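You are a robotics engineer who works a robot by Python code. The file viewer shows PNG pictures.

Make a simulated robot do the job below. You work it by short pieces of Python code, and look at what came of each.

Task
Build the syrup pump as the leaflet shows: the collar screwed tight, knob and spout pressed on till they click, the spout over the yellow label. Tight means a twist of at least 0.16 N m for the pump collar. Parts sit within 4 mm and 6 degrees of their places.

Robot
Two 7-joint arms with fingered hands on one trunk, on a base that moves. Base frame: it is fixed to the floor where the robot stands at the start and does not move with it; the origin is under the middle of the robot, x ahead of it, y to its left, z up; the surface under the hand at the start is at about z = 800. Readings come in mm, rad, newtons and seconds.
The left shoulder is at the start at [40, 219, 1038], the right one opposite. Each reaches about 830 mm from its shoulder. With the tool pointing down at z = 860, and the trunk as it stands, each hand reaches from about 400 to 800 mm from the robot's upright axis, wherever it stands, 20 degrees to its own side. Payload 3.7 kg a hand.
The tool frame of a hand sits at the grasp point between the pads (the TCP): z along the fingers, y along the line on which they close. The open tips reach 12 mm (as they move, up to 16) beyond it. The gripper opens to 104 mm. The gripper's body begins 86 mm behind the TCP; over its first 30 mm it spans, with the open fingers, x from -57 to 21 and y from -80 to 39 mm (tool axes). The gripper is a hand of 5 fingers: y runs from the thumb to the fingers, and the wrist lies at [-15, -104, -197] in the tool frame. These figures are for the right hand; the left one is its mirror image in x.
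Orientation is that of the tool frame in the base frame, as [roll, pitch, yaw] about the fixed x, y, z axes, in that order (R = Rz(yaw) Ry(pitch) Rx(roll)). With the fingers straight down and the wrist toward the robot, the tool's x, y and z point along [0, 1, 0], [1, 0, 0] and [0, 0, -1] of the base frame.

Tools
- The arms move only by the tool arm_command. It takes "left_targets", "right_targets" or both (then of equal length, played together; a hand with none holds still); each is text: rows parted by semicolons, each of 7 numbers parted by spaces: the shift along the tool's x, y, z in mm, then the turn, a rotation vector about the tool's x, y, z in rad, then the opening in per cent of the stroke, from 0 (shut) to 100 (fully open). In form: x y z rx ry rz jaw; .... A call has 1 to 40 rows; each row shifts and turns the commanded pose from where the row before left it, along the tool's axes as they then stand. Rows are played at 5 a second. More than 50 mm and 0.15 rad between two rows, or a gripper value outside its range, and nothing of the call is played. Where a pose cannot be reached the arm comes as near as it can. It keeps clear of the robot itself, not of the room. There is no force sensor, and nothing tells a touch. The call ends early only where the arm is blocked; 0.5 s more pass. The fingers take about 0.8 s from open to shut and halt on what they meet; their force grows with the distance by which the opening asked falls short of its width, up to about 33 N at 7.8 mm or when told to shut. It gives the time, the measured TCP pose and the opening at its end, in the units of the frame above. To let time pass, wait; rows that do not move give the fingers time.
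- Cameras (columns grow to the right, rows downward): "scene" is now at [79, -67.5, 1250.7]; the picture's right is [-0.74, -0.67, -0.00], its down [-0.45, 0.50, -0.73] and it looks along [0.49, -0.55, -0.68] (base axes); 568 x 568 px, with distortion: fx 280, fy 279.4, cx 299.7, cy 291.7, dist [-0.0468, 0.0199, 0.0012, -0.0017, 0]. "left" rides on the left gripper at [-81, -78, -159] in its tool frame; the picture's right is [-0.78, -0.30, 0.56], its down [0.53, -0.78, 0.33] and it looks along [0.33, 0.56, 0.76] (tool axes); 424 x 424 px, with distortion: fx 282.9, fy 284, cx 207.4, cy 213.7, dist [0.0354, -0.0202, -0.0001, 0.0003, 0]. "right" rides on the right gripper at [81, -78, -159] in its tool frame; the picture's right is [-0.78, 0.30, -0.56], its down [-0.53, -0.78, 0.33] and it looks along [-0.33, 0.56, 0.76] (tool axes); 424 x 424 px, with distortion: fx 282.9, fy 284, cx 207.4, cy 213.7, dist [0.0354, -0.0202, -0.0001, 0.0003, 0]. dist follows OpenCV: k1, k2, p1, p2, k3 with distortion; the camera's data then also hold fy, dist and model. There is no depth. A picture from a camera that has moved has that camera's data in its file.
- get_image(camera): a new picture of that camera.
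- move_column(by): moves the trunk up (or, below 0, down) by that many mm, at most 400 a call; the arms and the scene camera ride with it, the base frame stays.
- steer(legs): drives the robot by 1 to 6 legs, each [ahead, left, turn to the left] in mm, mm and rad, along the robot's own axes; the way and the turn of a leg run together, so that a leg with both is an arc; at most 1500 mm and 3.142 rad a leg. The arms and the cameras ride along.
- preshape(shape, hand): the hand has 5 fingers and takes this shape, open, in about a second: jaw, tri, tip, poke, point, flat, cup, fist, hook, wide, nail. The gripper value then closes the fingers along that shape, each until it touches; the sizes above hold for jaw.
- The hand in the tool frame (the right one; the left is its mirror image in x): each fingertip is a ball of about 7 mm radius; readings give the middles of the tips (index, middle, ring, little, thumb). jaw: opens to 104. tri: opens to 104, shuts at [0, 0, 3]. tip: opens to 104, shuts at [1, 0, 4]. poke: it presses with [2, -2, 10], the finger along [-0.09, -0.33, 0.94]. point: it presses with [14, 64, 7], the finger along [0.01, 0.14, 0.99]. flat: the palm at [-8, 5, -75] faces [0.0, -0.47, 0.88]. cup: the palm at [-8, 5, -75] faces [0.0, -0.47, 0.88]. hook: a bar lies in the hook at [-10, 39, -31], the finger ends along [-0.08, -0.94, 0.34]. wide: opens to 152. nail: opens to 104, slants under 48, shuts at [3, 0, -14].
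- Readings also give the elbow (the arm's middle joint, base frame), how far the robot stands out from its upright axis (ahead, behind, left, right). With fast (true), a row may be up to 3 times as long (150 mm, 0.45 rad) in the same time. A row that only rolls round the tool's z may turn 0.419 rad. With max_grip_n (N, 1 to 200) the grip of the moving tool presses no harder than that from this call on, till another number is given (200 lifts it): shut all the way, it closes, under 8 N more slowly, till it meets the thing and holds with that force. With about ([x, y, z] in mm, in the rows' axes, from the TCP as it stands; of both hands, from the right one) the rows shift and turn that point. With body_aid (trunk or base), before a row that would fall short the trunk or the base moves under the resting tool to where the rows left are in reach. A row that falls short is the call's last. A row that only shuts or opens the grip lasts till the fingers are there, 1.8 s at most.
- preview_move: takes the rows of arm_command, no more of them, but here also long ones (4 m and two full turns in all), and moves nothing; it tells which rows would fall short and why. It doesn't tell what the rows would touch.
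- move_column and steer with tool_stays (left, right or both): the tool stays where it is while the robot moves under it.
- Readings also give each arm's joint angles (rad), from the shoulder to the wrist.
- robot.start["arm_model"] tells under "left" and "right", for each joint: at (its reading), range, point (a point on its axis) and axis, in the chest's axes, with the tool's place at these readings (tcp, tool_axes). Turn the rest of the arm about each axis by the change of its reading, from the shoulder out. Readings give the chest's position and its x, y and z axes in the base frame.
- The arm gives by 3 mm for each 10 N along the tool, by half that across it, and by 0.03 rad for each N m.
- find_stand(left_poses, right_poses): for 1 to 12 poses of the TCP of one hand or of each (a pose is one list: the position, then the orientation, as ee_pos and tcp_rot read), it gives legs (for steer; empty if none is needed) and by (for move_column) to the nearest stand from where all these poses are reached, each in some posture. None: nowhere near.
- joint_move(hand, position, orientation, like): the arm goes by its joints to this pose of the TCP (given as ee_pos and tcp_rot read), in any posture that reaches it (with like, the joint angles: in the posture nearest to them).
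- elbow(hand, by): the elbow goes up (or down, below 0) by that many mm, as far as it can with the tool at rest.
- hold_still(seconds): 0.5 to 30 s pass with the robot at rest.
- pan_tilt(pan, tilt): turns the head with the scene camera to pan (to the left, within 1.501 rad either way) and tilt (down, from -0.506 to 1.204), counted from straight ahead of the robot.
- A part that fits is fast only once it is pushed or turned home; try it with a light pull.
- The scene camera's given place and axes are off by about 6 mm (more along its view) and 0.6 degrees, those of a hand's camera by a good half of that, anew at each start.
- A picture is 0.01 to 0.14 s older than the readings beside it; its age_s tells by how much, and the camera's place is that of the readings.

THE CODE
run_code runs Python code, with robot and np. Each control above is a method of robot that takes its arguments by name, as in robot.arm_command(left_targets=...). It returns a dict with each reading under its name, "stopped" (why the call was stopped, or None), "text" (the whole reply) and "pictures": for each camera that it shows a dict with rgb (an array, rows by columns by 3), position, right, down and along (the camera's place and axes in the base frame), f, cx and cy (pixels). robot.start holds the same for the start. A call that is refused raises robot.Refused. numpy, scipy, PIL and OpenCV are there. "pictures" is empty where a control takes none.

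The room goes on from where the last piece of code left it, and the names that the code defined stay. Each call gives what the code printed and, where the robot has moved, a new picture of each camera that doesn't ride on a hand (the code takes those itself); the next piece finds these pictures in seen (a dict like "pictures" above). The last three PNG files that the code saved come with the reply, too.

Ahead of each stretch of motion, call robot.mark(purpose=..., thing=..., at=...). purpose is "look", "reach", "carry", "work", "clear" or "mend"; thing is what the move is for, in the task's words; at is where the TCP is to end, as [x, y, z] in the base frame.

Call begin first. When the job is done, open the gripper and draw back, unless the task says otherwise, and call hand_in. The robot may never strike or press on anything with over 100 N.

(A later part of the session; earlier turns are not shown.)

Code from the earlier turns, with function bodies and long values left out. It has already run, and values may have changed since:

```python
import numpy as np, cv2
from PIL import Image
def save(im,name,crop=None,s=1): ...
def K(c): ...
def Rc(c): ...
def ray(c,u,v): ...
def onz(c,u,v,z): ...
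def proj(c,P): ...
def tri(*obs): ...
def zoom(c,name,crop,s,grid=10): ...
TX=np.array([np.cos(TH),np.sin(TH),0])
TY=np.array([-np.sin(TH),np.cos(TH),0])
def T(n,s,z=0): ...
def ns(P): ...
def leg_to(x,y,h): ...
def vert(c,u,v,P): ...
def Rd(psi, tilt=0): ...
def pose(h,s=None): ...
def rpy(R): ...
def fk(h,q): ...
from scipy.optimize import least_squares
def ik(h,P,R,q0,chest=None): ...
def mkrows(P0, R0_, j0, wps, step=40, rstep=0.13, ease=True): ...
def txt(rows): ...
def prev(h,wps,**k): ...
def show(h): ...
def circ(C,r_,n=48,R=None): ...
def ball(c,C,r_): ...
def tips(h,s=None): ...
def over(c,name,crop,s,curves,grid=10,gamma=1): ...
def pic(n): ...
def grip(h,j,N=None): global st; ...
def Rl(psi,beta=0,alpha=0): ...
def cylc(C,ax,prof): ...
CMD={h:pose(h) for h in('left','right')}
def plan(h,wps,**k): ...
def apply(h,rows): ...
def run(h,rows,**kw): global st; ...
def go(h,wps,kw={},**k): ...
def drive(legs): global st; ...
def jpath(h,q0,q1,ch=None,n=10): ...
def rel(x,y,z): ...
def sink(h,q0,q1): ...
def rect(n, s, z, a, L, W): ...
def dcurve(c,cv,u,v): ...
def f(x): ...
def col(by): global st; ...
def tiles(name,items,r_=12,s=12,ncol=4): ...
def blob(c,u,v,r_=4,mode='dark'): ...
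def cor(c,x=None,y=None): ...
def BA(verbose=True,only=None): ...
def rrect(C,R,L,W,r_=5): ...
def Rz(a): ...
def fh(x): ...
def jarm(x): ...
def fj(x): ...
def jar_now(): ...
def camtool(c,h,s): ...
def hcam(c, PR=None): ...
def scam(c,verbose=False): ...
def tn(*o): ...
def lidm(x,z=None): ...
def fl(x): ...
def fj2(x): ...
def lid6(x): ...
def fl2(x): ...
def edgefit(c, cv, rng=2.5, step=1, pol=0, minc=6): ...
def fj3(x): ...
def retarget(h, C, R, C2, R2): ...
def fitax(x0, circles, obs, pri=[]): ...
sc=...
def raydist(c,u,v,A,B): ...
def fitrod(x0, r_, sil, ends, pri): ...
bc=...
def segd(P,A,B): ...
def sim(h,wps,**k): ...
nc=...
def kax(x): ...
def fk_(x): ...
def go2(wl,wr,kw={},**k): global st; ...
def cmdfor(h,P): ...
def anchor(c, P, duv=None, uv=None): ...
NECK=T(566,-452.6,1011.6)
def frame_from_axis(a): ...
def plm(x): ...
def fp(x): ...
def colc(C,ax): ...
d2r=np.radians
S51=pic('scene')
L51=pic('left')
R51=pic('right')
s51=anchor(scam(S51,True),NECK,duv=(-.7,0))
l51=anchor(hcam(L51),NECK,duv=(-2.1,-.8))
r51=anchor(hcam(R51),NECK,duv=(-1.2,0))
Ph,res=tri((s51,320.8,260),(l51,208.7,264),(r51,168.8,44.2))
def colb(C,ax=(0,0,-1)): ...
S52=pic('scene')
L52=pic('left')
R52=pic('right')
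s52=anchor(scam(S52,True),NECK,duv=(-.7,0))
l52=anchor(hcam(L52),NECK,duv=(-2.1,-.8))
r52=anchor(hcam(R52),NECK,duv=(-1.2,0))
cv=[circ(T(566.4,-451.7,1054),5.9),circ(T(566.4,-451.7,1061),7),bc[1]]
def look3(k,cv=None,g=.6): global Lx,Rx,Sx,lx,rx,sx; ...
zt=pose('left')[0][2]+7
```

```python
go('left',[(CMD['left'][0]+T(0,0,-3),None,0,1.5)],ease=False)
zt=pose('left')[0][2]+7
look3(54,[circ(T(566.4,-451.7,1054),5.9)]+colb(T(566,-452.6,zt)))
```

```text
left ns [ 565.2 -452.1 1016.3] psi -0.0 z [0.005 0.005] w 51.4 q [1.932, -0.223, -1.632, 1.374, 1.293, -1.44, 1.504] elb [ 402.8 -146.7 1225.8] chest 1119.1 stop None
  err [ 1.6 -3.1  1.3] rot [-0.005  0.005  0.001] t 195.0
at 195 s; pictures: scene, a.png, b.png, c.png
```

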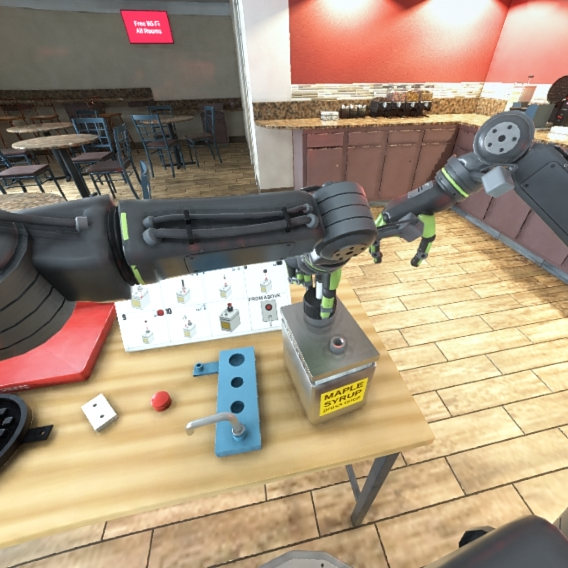

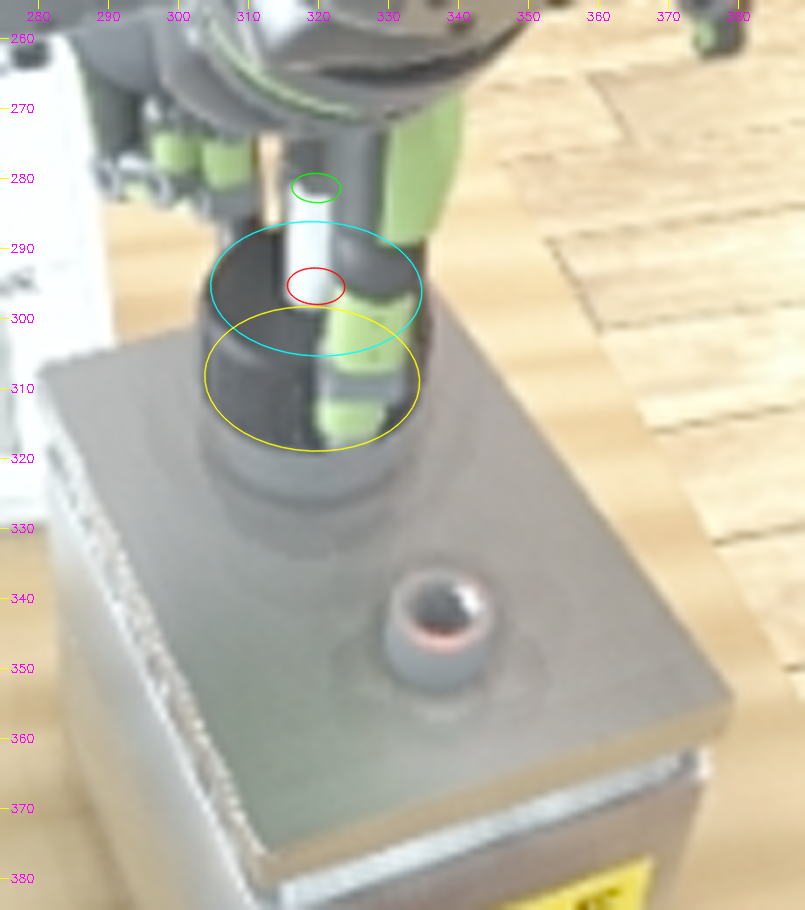

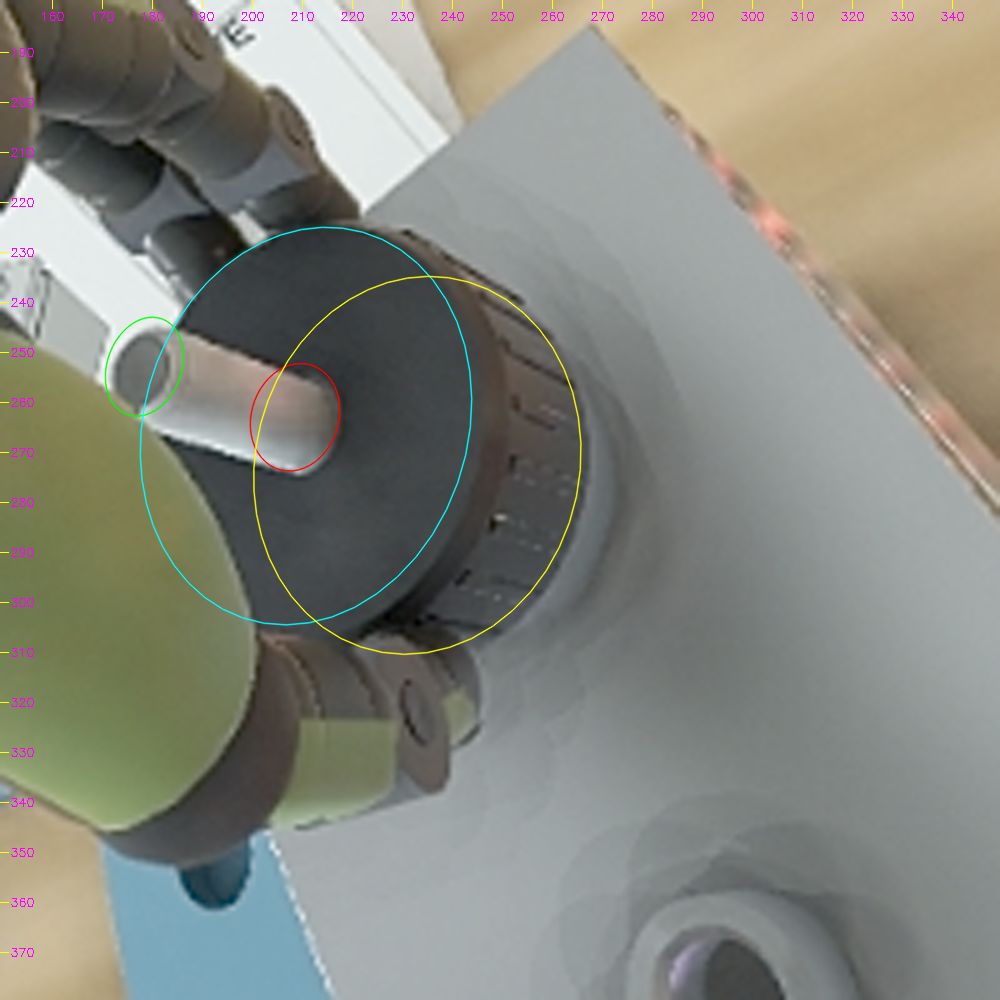

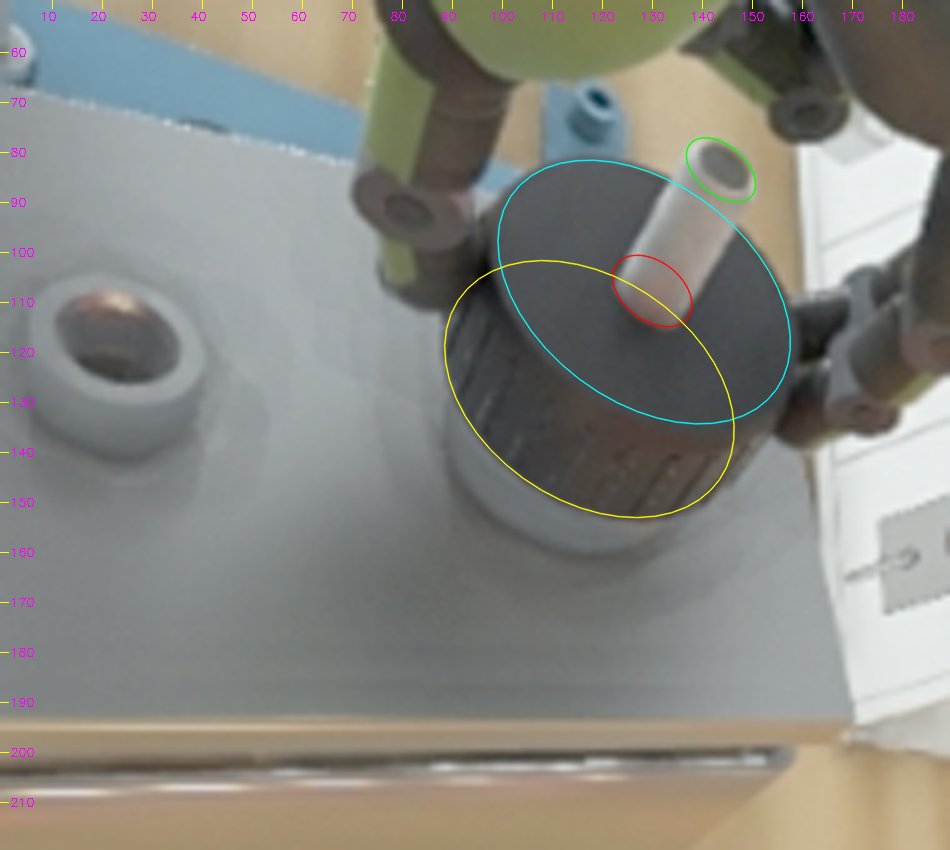

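```python
robot.mark(purpose='work',thing='collar',at=[float(v) for v in T(566,-452.6,1010)])
go('left',[(CMD['left'][0]+T(0.3,0,-1.2),Rd(d2r(-52)),0)],rstep=.14)
zt=pose('left')[0][2]+7
look3(55,[circ(T(566.4,-451.7,1054),5.9)]+colb(T(566,-452.6,zt))+list(sc))
```

```text
left ns [ 566.2 -451.6 1016.3] psi -51.9 z [ 0.004 -0.003] w 51.3 q [1.749, -0.023, -1.478, 1.414, 1.456, -1.091, 0.464] elb [ 418.1  -79.8 1175. ] chest 1119.1 stop None
  err [ 2.3 -2.6  2.5] rot [-0.005  0.001 -0.002] t 197.0
at 197 s; pictures: scene, a.png, b.png, c.png
```

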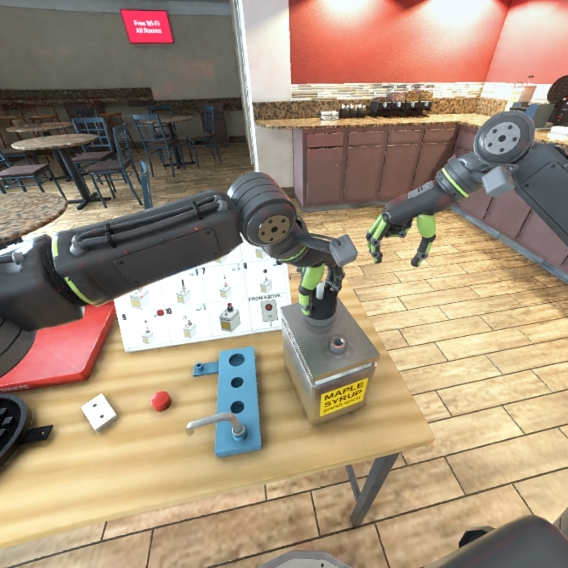

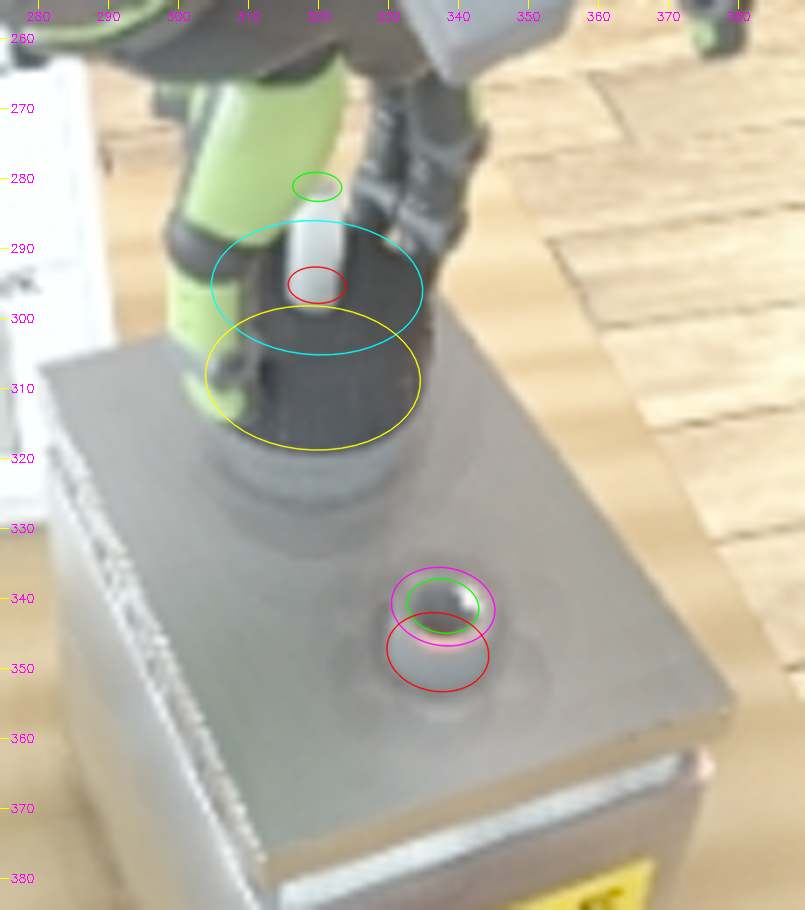

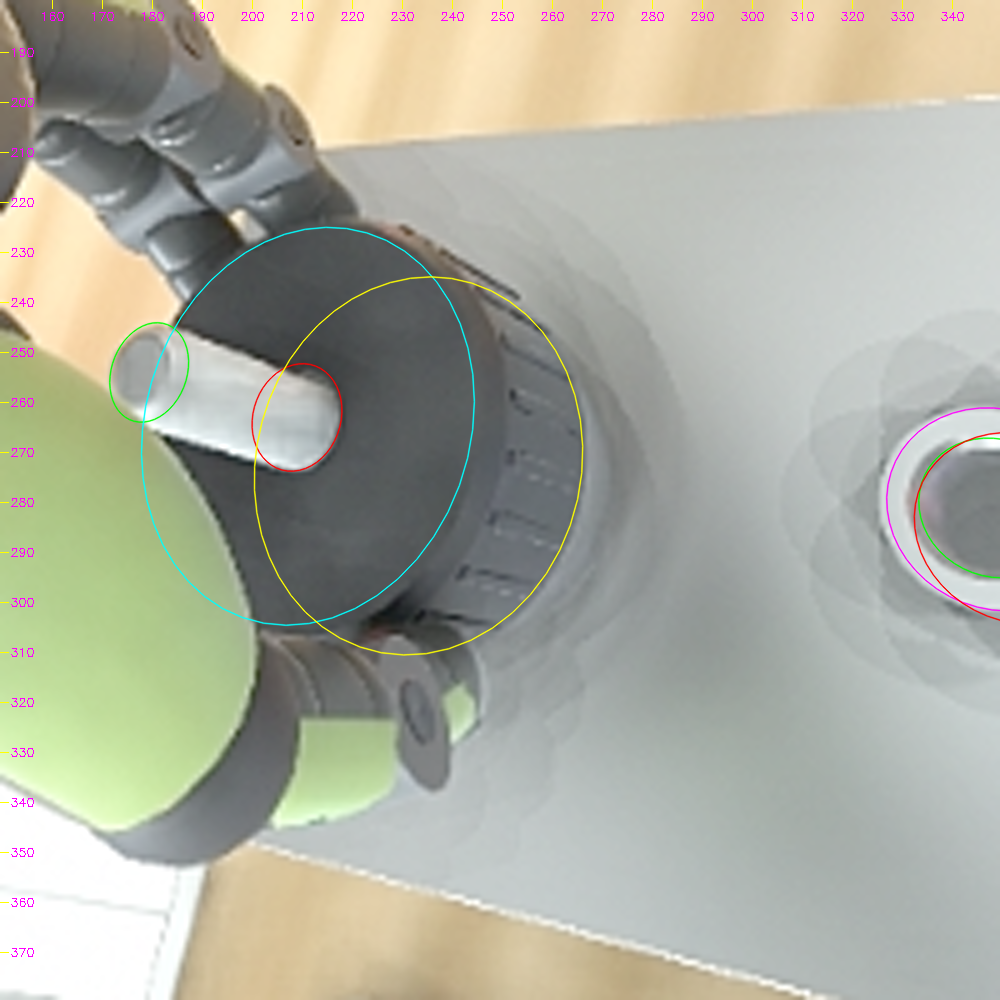

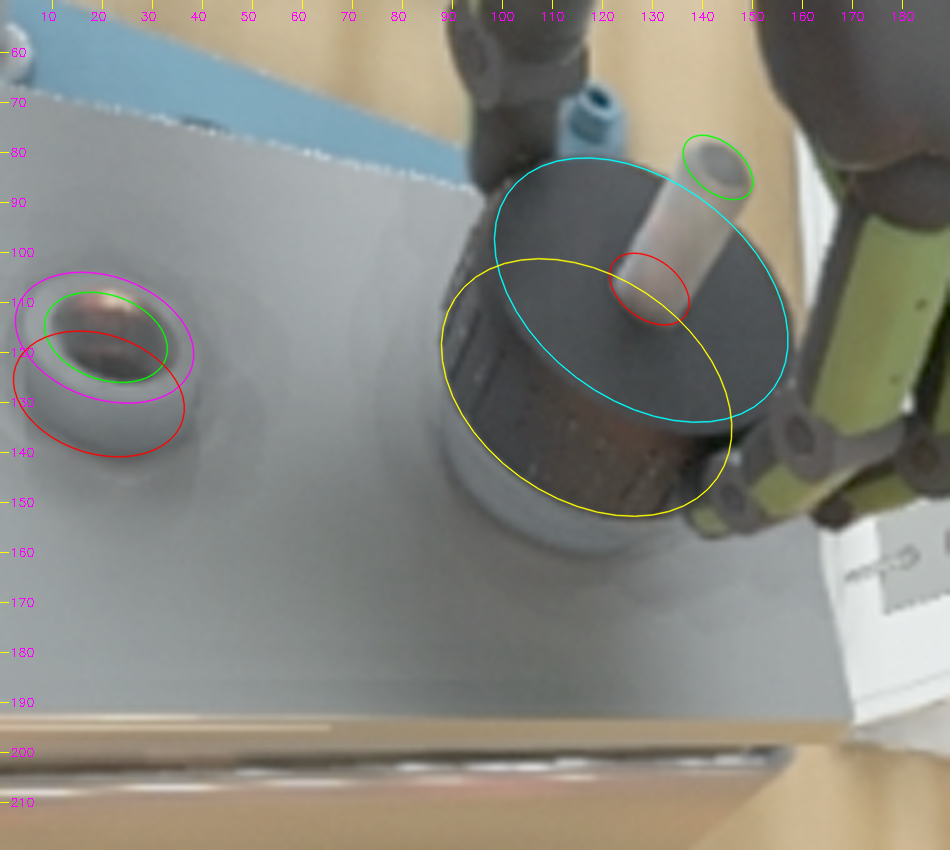

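```python
from scipy.ndimage import map_coordinates,gaussian_filter1d
def vprof(c,rad,angs,zs):
    g=cv2.cvtColor(c['rgb'],cv2.COLOR_RGB2GRAY).astype(float);out=[]
    for a in angs:
        Ps=np.array([T(566+rad*np.cos(a),-452.6+rad*np.sin(a),z) for z in zs]);uv=proj(c,Ps)
        out.append(map_coordinates(g,[uv[:,1],uv[:,0]],order=3))
    return np.mean(out,0)
def edge(p,zs,lo,hi,sign):
    d=sign*gaussian_filter1d(p,5,order=1);m=(zs>=lo)&(zs<=hi);i=np.argmax(np.where(m,d,-1e9));w=np.clip(d[i-8:i+9]-.5*d[i],0,None)
    return float((zs[i-8:i+9]*w).sum()/w.sum())
zs=np.arange(960,1035,.1)
def colz(c,a0=-165,a1=-125):
    angs=d2r(np.linspace(a0,a1,15))
    zb=edge(vprof(c,28,angs,zs),zs,980,1000,-1)
    z0=edge(vprof(c,24.5,angs,zs),zs,964,974,1)
    return round(zb,2),round(z0,2),round(zb-z0,2)
import matplotlib;matplotlib.use('Agg')
import matplotlib.pyplot as plt
plt.figure(figsize=(10,5))
for k,c in (('53',r53),('54',r54),('55',r55)):
    print(k,colz(c));plt.plot(zs,vprof(c,28,d2r(np.linspace(-165,-125,15)),zs),label=k)
plt.legend();plt.grid();plt.savefig('a.png');plt.close()
```

```text
Traceback (most recent call last):
  File "code97", line 17, in <module>
    import matplotlib;matplotlib.use('Agg')
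    ^^^^^^^^^^^^^^^^^
ModuleNotFoundError: No module named 'matplotlib'
at 197 s; pictures: none, as the robot has not moved
```

```python
for k,c in (('53',r53),('54',r54),('55',r55)):
    print(k,colz(c),colz(c,-150,-120))
print(ns(r55['position']))
over(r55,'a.png',(70,60,180,180),8,[np.array([T(566+28*np.cos(a),-452.6+28*np.sin(a),z) for z in (970,1020)]) for a in d2r(np.array([-165,-145,-125]))],10,.6)
```

```text
53 (994.31, 973.3, 21.01) (994.21, 973.0, 21.21)
54 (992.3, 973.3, 19.0) (992.31, 972.81, 19.5)
55 (992.39, 973.41, 18.98) (992.39, 973.11, 19.28)
[ 485.3 -629.3 1223.4]
at 197 s; pictures: a.png
```

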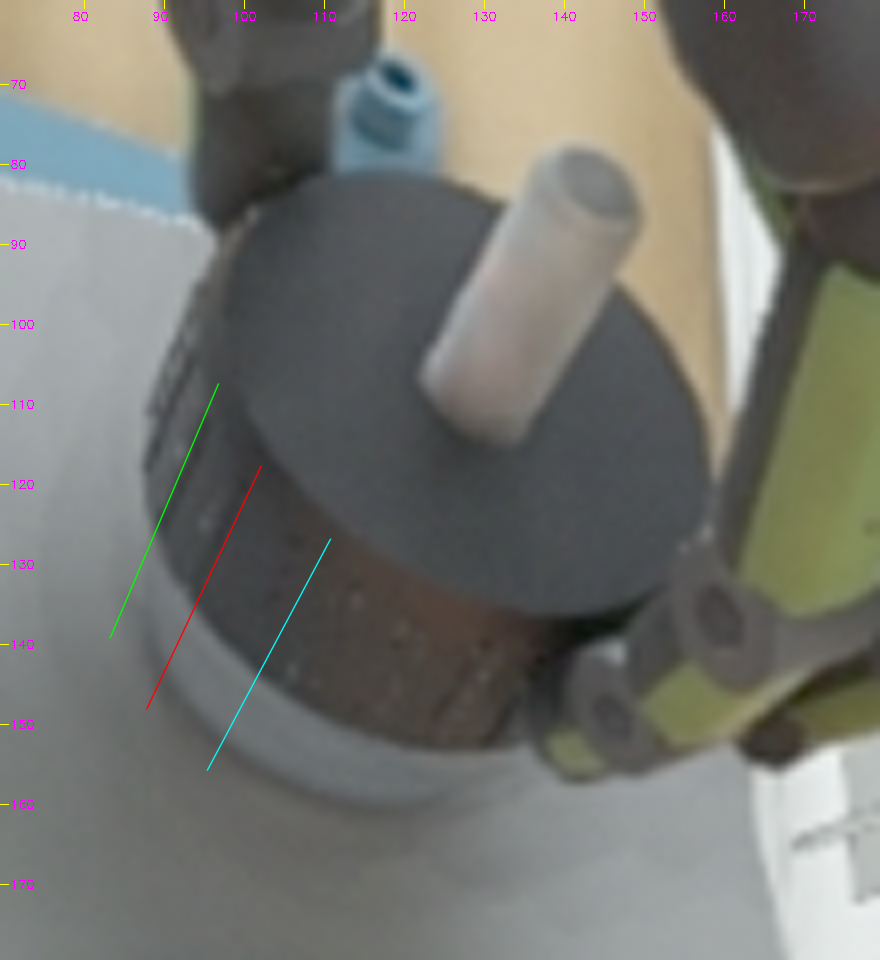

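```python
go('left',[(CMD['left'][0]+T(0,-.3,-.6),Rd(d2r(-110)),0)],rstep=.14)
zt=pose('left')[0][2]+7
look3(56,[circ(T(566.4,-451.7,1054),5.9)]+colb(T(566,-452.6,zt))+list(sc))
for k,c in (('54',r54),('55',r55),('56',r56)):
    print(k,colz(c,-175,-150),colz(c,-150,-120))
```

```text
left ns [ 565.7 -453.3 1013.6] psi -109.5 z [-0.    -0.009] w 51.7 q [1.71, -0.211, -1.438, 0.813, 2.154, -1.381, -1.021] elb [ 416.9 -142.  1162. ] chest 1116.8 stop None
  err [ 1.8 -4.   0.4] rot [-0.009  0.003 -0.008] t 199.3
54 (992.2, 973.93, 18.27) (992.31, 972.81, 19.5)
55 (992.21, 973.94, 18.27) (992.39, 973.11, 19.28)
56 (991.81, 974.0, 17.8) (995.19, 972.92, 22.28)
at 199 s; pictures: scene, a.png, b.png, c.png
```

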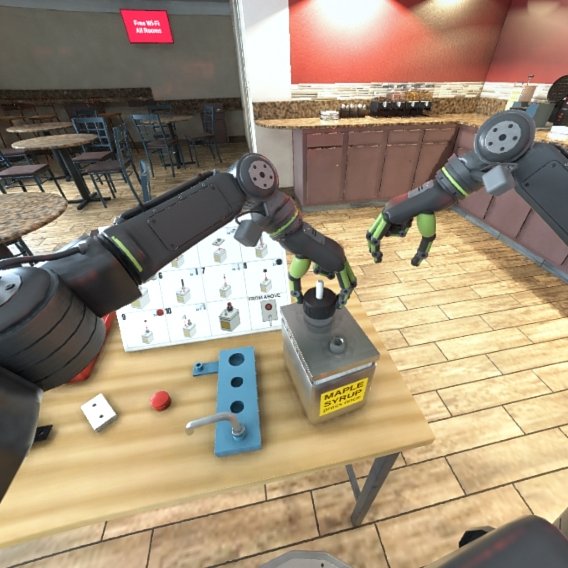

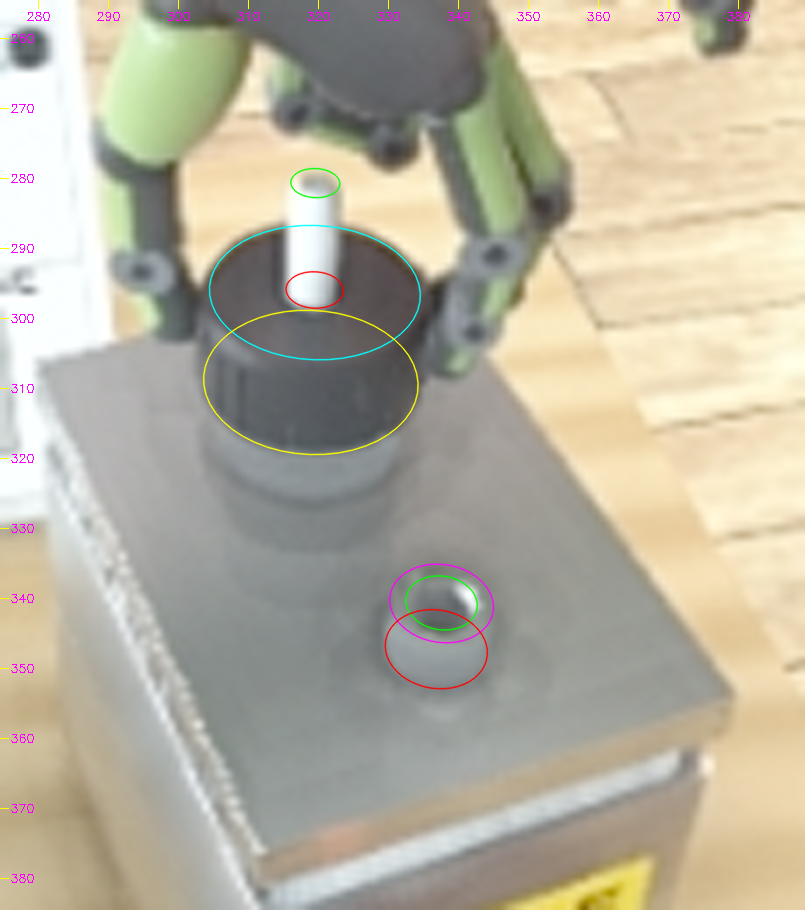

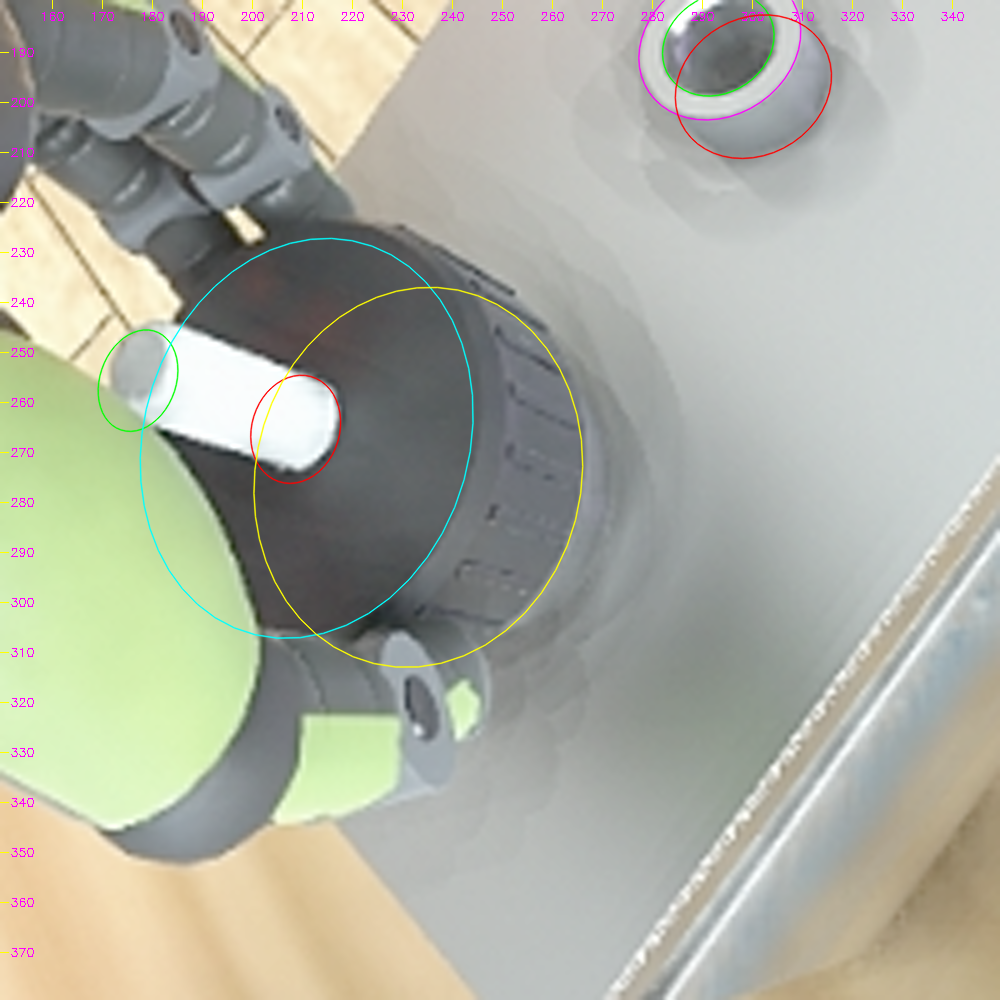

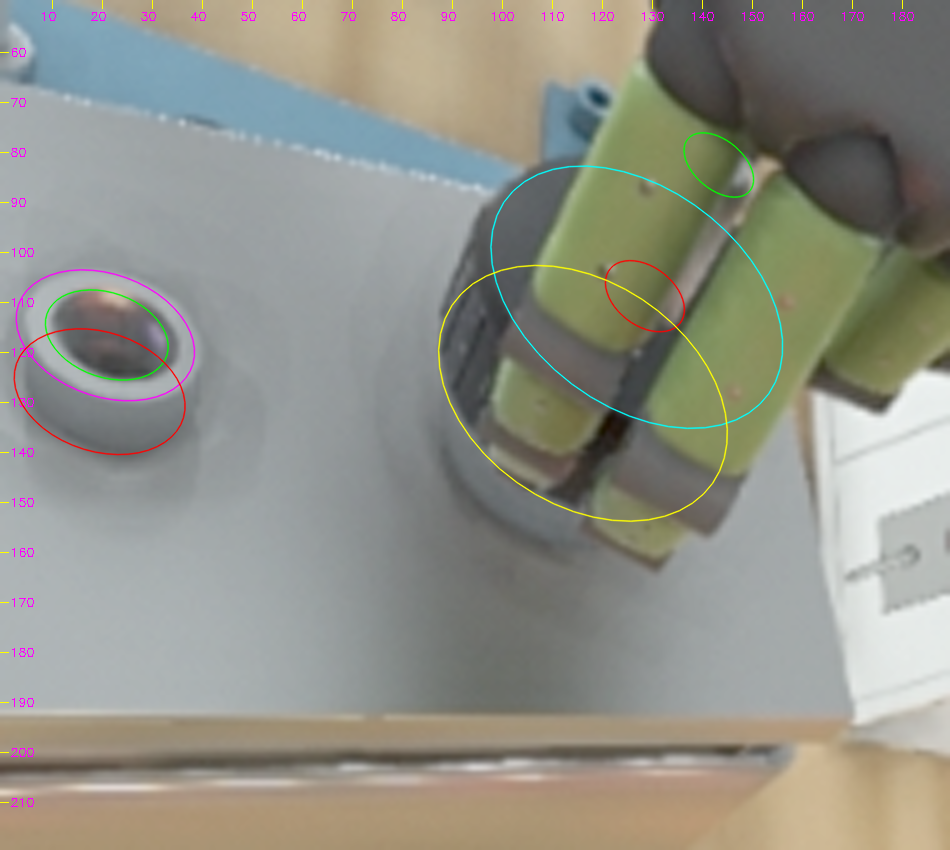

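```python
def rollrows(dpsi,jaw,step=.28):
    # pure rolls about the tool's z (tool z is down: +psi is -rz)
    n=int(np.ceil(abs(dpsi)/step));w=np.array([.5]+[1.]*n+[.5]);w=w/w.sum()*dpsi
    return [[0,0,0,0,0,-a,jaw] for a in w]
def psi_cmd(h): y=CMD[h][1][:,1];return np.arctan2(y@TY,y@TX)
def back(to,jaw=68):
    run('left',[[0,0,0,0,0,0,jaw]]+rollrows(d2r(to)-psi_cmd('left'),jaw))
back(5)
look3(57,[circ(T(566.4,-451.7,1054),5.9)]+colb(T(566,-452.6,1022))+list(sc))
for k,c in (('54',r54),('57',r57)):
    print(k,colz(c,-175,-150),colz(c,-150,-120),colz(c,-120,-90))
```

```text
left ns [ 566.4 -452.  1013.7] psi 5.1 z [-0.002  0.003] w 71.0 q [1.909, -0.25, -1.618, 1.349, 1.274, -1.506, 1.574] elb [ 403.4 -155.7 1219.3] chest 1120.4 stop None
  err [ 2.5 -2.7  0.5] rot [ 0.002  0.003 -0.001] t 202.7
54 (992.2, 973.93, 18.27) (992.31, 972.81, 19.5) (992.08, 972.52, 19.56)
57 (992.09, 974.18, 17.92) (992.2, 973.32, 18.88) (991.9, 973.6, 18.3)
at 203 s; pictures: scene, a.png, b.png, c.png
```

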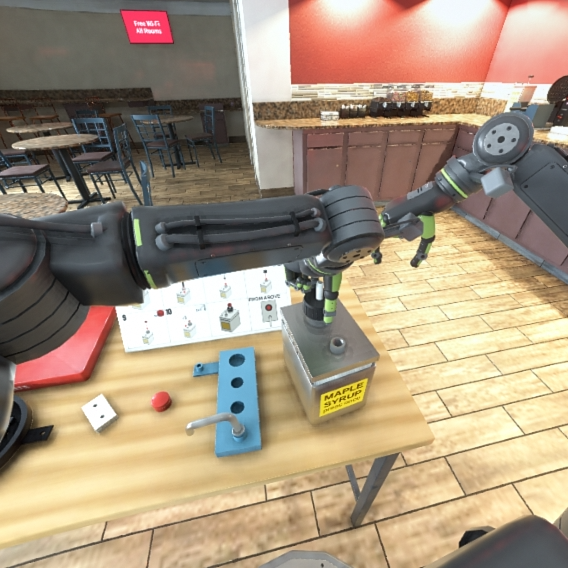

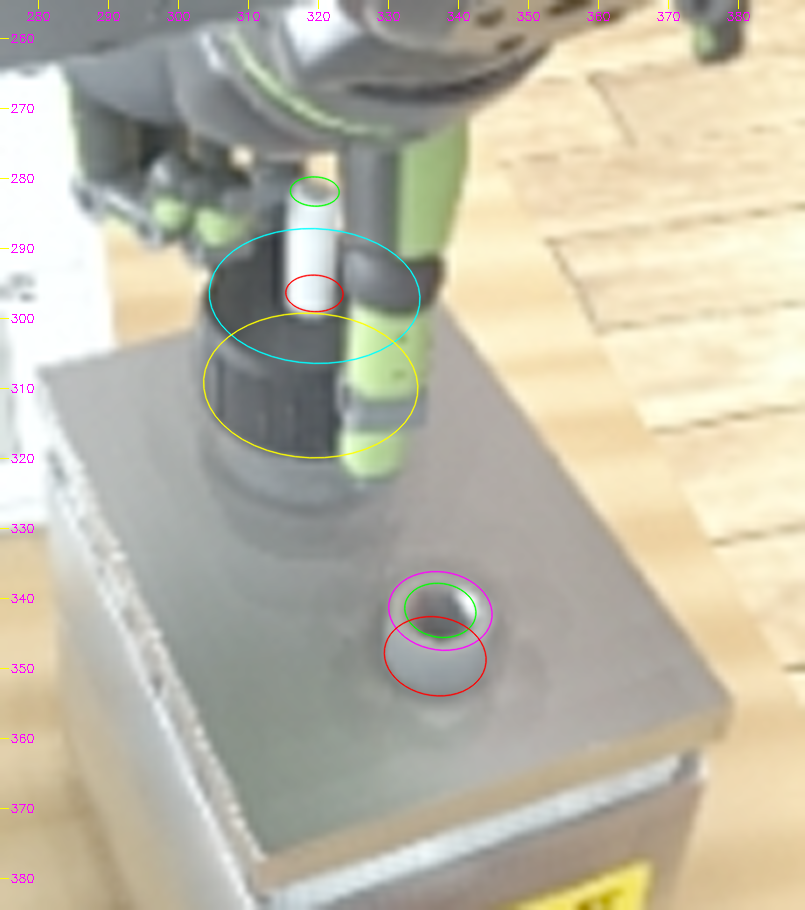

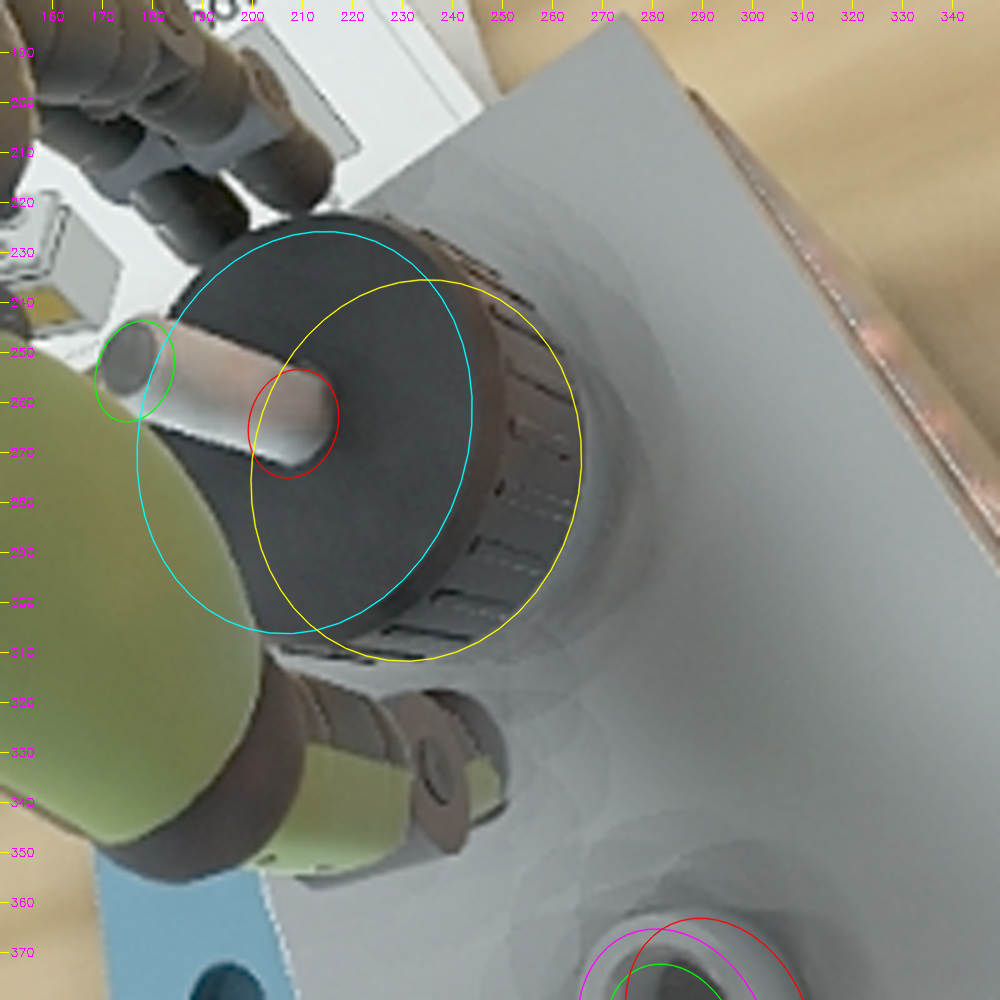

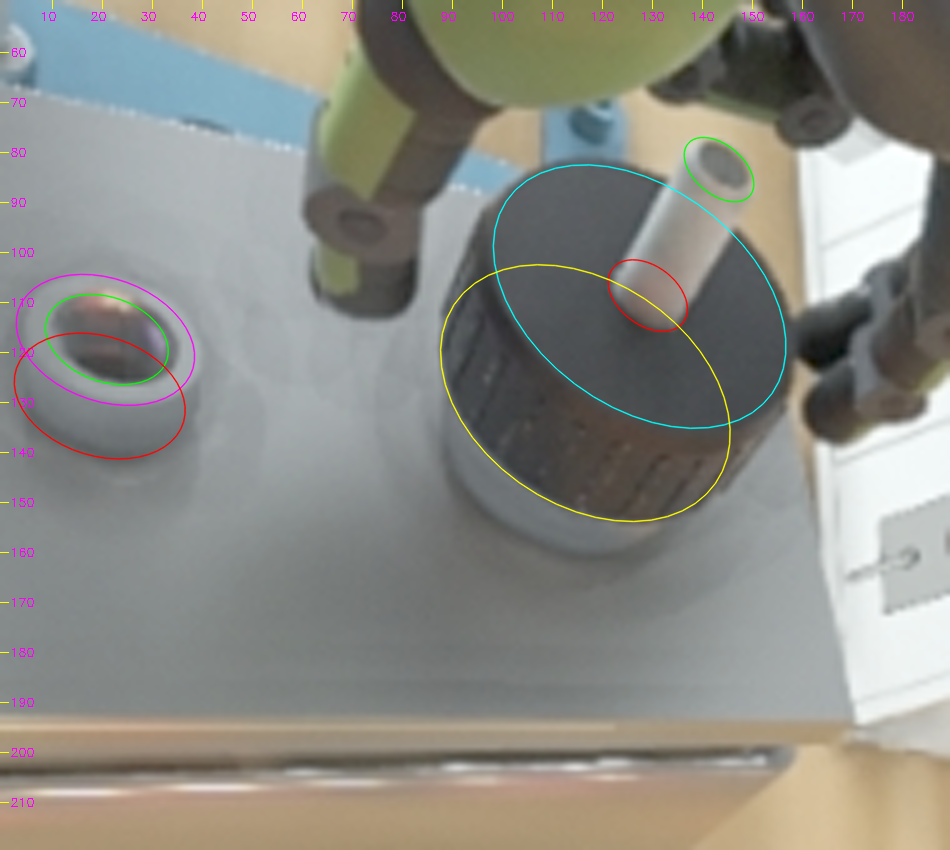

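```python
def gray(c): return cv2.cvtColor(c['rgb'],cv2.COLOR_RGB2GRAY).astype(np.float32)
def shift(c0,c1,box,m=5):
    g0,g1=gray(c0),gray(c1);u0,v0,u1,v1=box
    uu,vv=np.meshgrid(np.arange(u0,u1),np.arange(v0,v1));t=g0[v0:v1,u0:u1];t=(t-t.mean())/t.std()
    mm=cv2.matchTemplate(g1[max(v0-m,0):v1+m,max(u0-m,0):u1+m],g0[v0:v1,u0:u1],cv2.TM_CCOEFF_NORMED);_,_,_,(a,b)=cv2.minMaxLoc(mm)
    def f(x):
        w=map_coordinates(g1,[vv+x[1],uu+x[0]],order=3);return ((w-w.mean())/w.std()-t).ravel()
    s=least_squares(f,np.array([a-min(m,u0),b-min(m,v0)],float)+.01,diff_step=None,x_scale=1,jac=lambda x:np.column_stack([(f(x+e)-f(x-e))/.2 for e in np.eye(2)*.1]));return s.x.round(2),round(float(s.fun.std()),2)
def cmpR(c0,c1):
    for n,b in (('leaflet',(172,150,205,175)),('lidcorner',(150,182,178,200)),('socket',(5,102,44,146)),('housing edge',(130,198,162,215)),('collar top',(98,78,108,92)),('collar bottom',(98,140,140,156)),('stem',(134,74,153,92))):
        print(n,shift(c0,c1,b),end='; ')
    print()
cmpR(R54,R57);cmpR(R53,R54)
a=np.hstack([zoom(c,'a.png',(80,65,170,170),6,10) for c in (R54,R57)]);Image.fromarray((255*(a/255.)**.6).astype(np.uint8)).save('a.png')
```

```text
leaflet (array([ 0.04, -0.03]), 0.05); lidcorner (array([-0.06, -0.01]), 0.09); socket (array([-0.48, -0.12]), 0.17); housing edge (array([0.14, 0.01]), 0.19); collar top (array([ 0.11, -0.27]), 0.38); collar bottom (array([-0.7 ,  0.12]), 0.24); stem (array([-0.44, -0.23]), 0.27); 
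leaflet (array([0.02, 0.12]), 0.06); lidcorner (array([0.08, 0.1 ]), 0.1); socket (array([0.34, 0.25]), 0.17); housing edge (array([0.37, 0.21]), 0.27); collar top (array([-0.51,  0.88]), 0.13); collar bottom (array([-0.68,  0.78]), 0.14); stem (array([0.17, 0.23]), 0.28);
at 203 s; pictures: a.png
```

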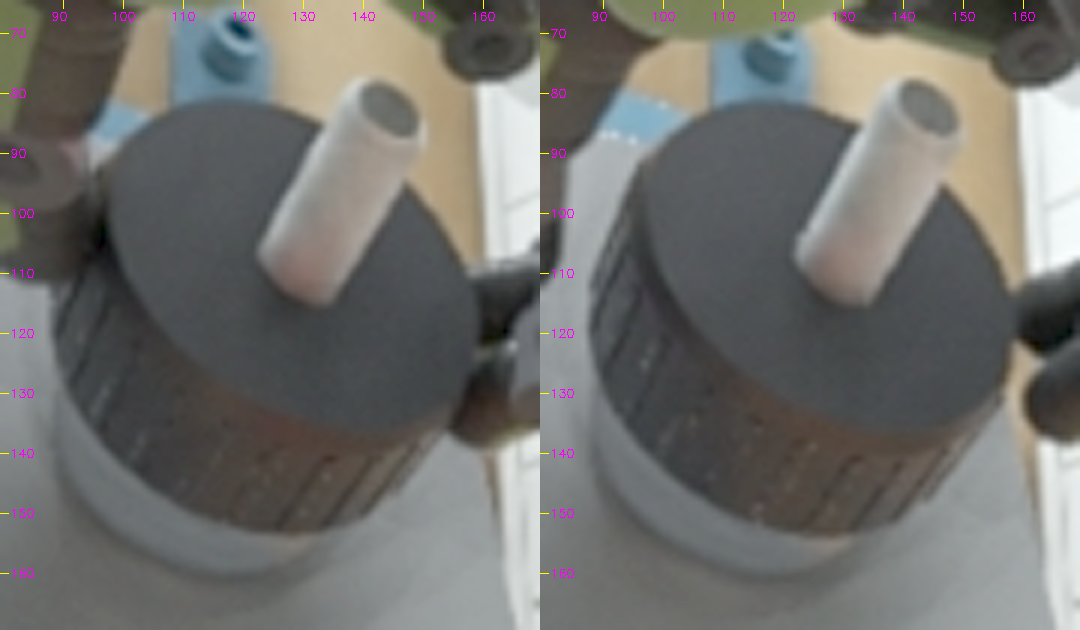

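```python
z0=CMD['left'][0].copy()
run('left',[[0,0,0,0,0,0,0]],max_grip_n=9)
go('left',[(z0+T(0,0,-2.2),Rd(d2r(-3)),0),(z0+T(0,0,-3),Rd(d2r(-55)),0)],rstep=.145,ease=False)
look3(58,[circ(T(566.4,-451.7,1054),5.9)]+colb(T(566,-452.6,1022))+list(sc))
cmpR(R57,R58)
for k,c in (('57',r57),('58',r58)):
    print(k,colz(c,-175,-150),colz(c,-150,-120))
```

```text
left ns [ 564.8 -451.9 1011.6] psi 5.1 z [-0.002  0.001] w 51.5 q [1.909, -0.251, -1.618, 1.346, 1.274, -1.506, 1.573] elb [ 403.3 -153.  1219.3] chest 1120.4 stop None
  err [ 0.9 -2.6 -1.6] rot [ 0.002  0.001 -0.001] t 204.2
left ns [ 565.8 -451.6 1010.6] psi -55.2 z [0.001 0.002] w 51.7 q [1.733, -0.023, -1.466, 1.396, 1.482, -1.089, 0.382] elb [ 420.8  -83.  1168.5] chest 1116.6 stop None
  err [ 1.9 -2.3  0.4] rot [0.001 0.002 0.003] t 206.4
leaflet (array([-0.08,  0.42]), 0.83); lidcorner (array([-0.18,  0.05]), 0.12); socket (array([0.33, 0.08]), 0.52); housing edge (array([-0.49,  0.17]), 0.23); collar top (array([-0.38, -6.51]), 0.73); collar bottom (array([0.38, 0.59]), 0.45); stem (array([0.21, 0.6 ]), 0.54); 
57 (992.09, 974.18, 17.92) (992.2, 973.32, 18.88)
58 (991.21, 973.91, 17.3) (991.49, 972.81, 18.68)
at 206 s; pictures: scene, a.png, b.png, c.png
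```

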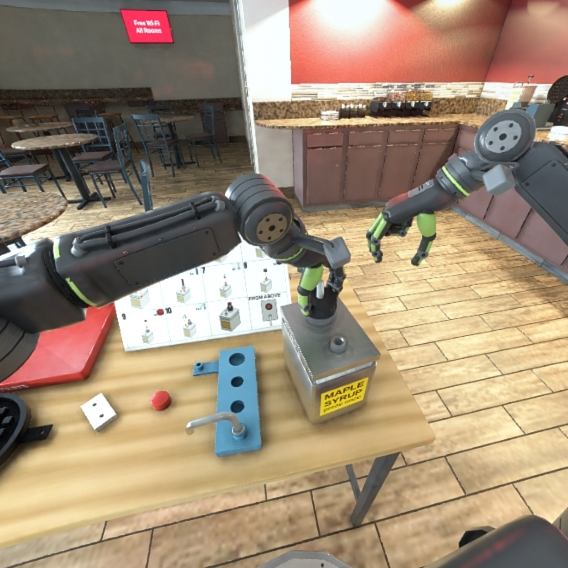

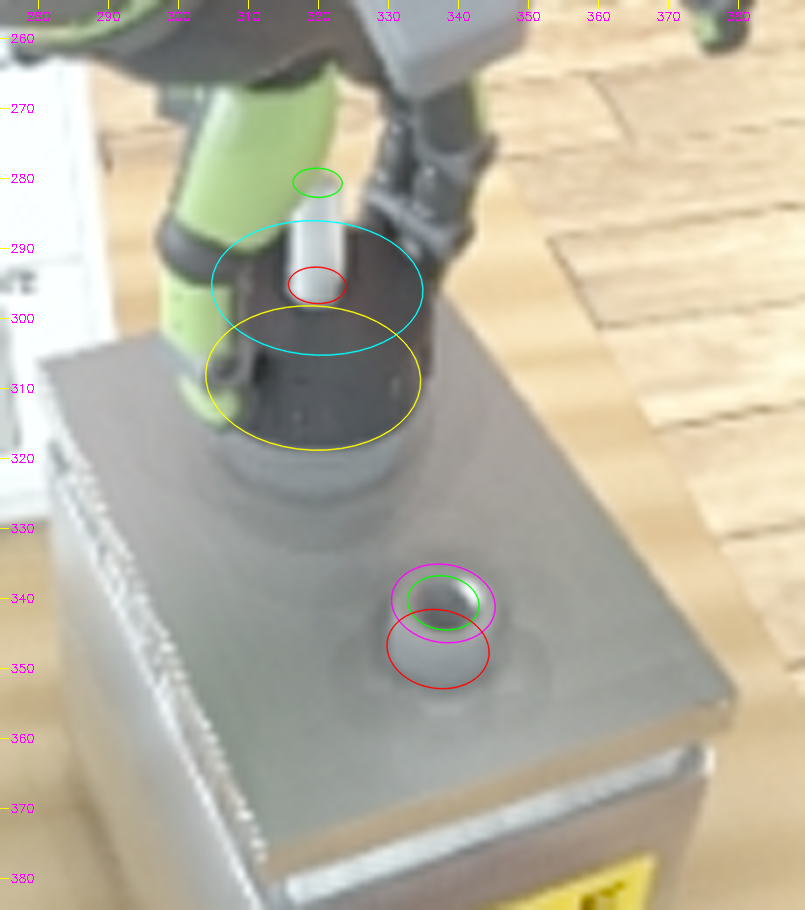

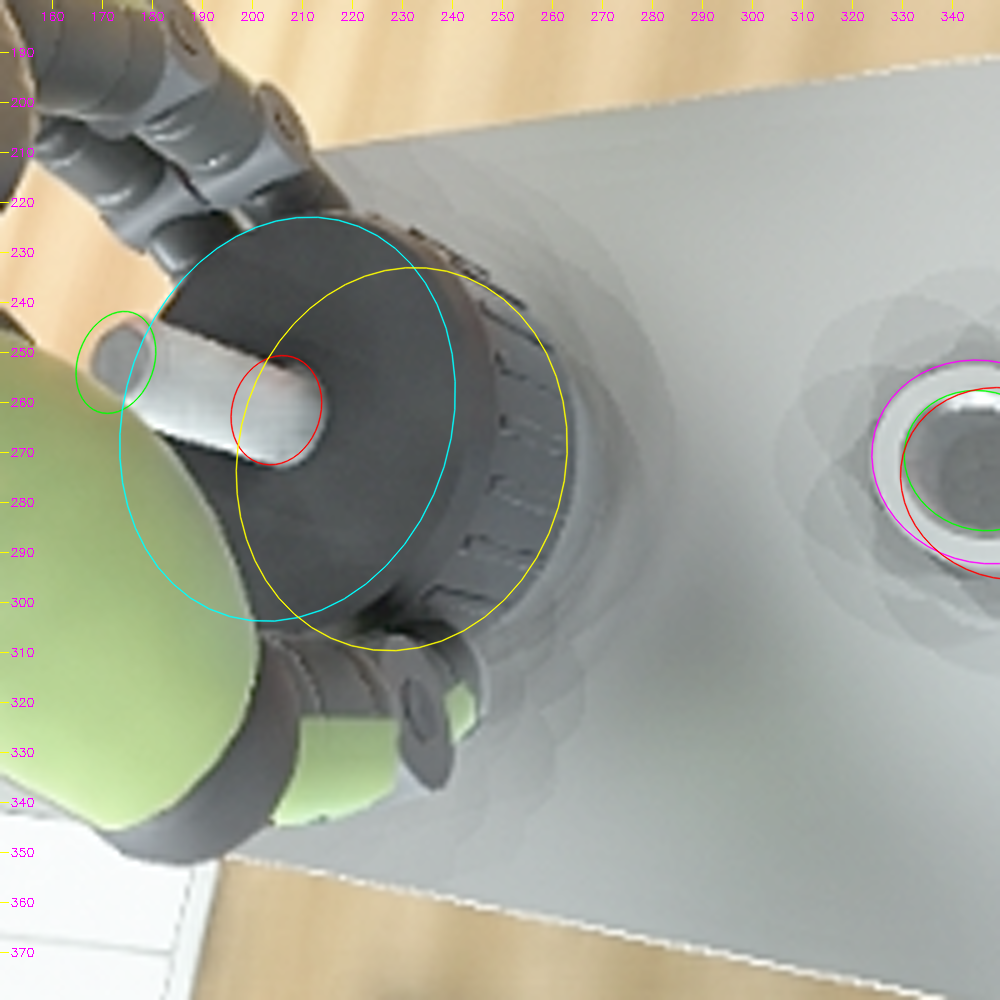

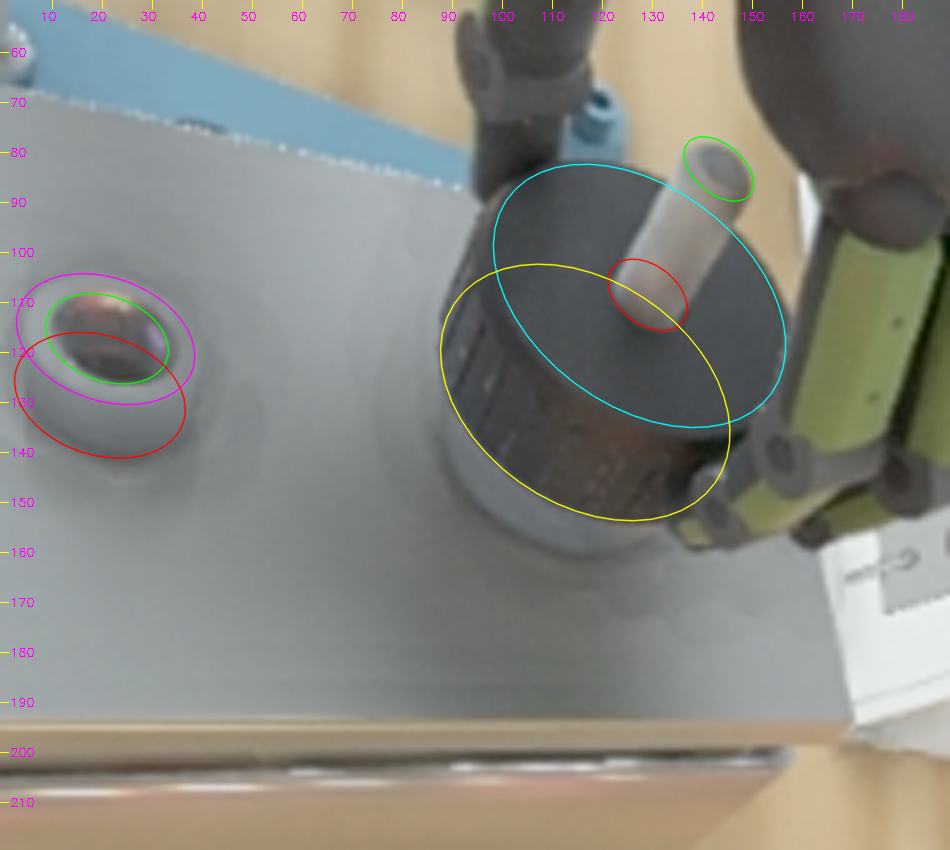

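```python
go('left',[(CMD['left'][0]+T(0,0,-.8),Rd(d2r(-110)),0)],rstep=.145,ease=False)
look3(59,[circ(T(566.4,-451.7,1054),5.9)]+colb(T(566,-452.6,1022))+list(sc))
cmpR(R57,R59)
print(colz(r59,-175,-155))
a=np.hstack([zoom(c,'d.png',(170,210,290,330),5,10) for c in (L58,L59)]);Image.fromarray((255*(a/255.)**.6).astype(np.uint8)).save('d.png')
```

```text
left ns [ 565.4 -453.8 1009.8] psi -110.1 z [ 0.003 -0.   ] w 51.6 q [1.688, -0.218, -1.414, 0.812, 2.108, -1.393, -1.019] elb [ 415.8 -141.4 1159.6] chest 1119.7 stop None
  err [ 1.5 -4.5  0.4] rot [0.001 0.003 0.001] t 208.1
leaflet (array([-0.02, -0.2 ]), 0.09); lidcorner (array([ 0.02, -0.26]), 0.14); socket (array([ 0.14, -0.82]), 0.5); housing edge (array([ 0.38, -0.52]), 0.44); collar top (array([-0.09, -0.17]), 0.17); collar bottom (array([4.7 , 2.66]), 1.09); stem (array([-3.91, 10.  ]), 0.98); 
(990.61, 974.33, 16.27)
at 208 s; pictures: scene, b.png, c.png, d.png
```

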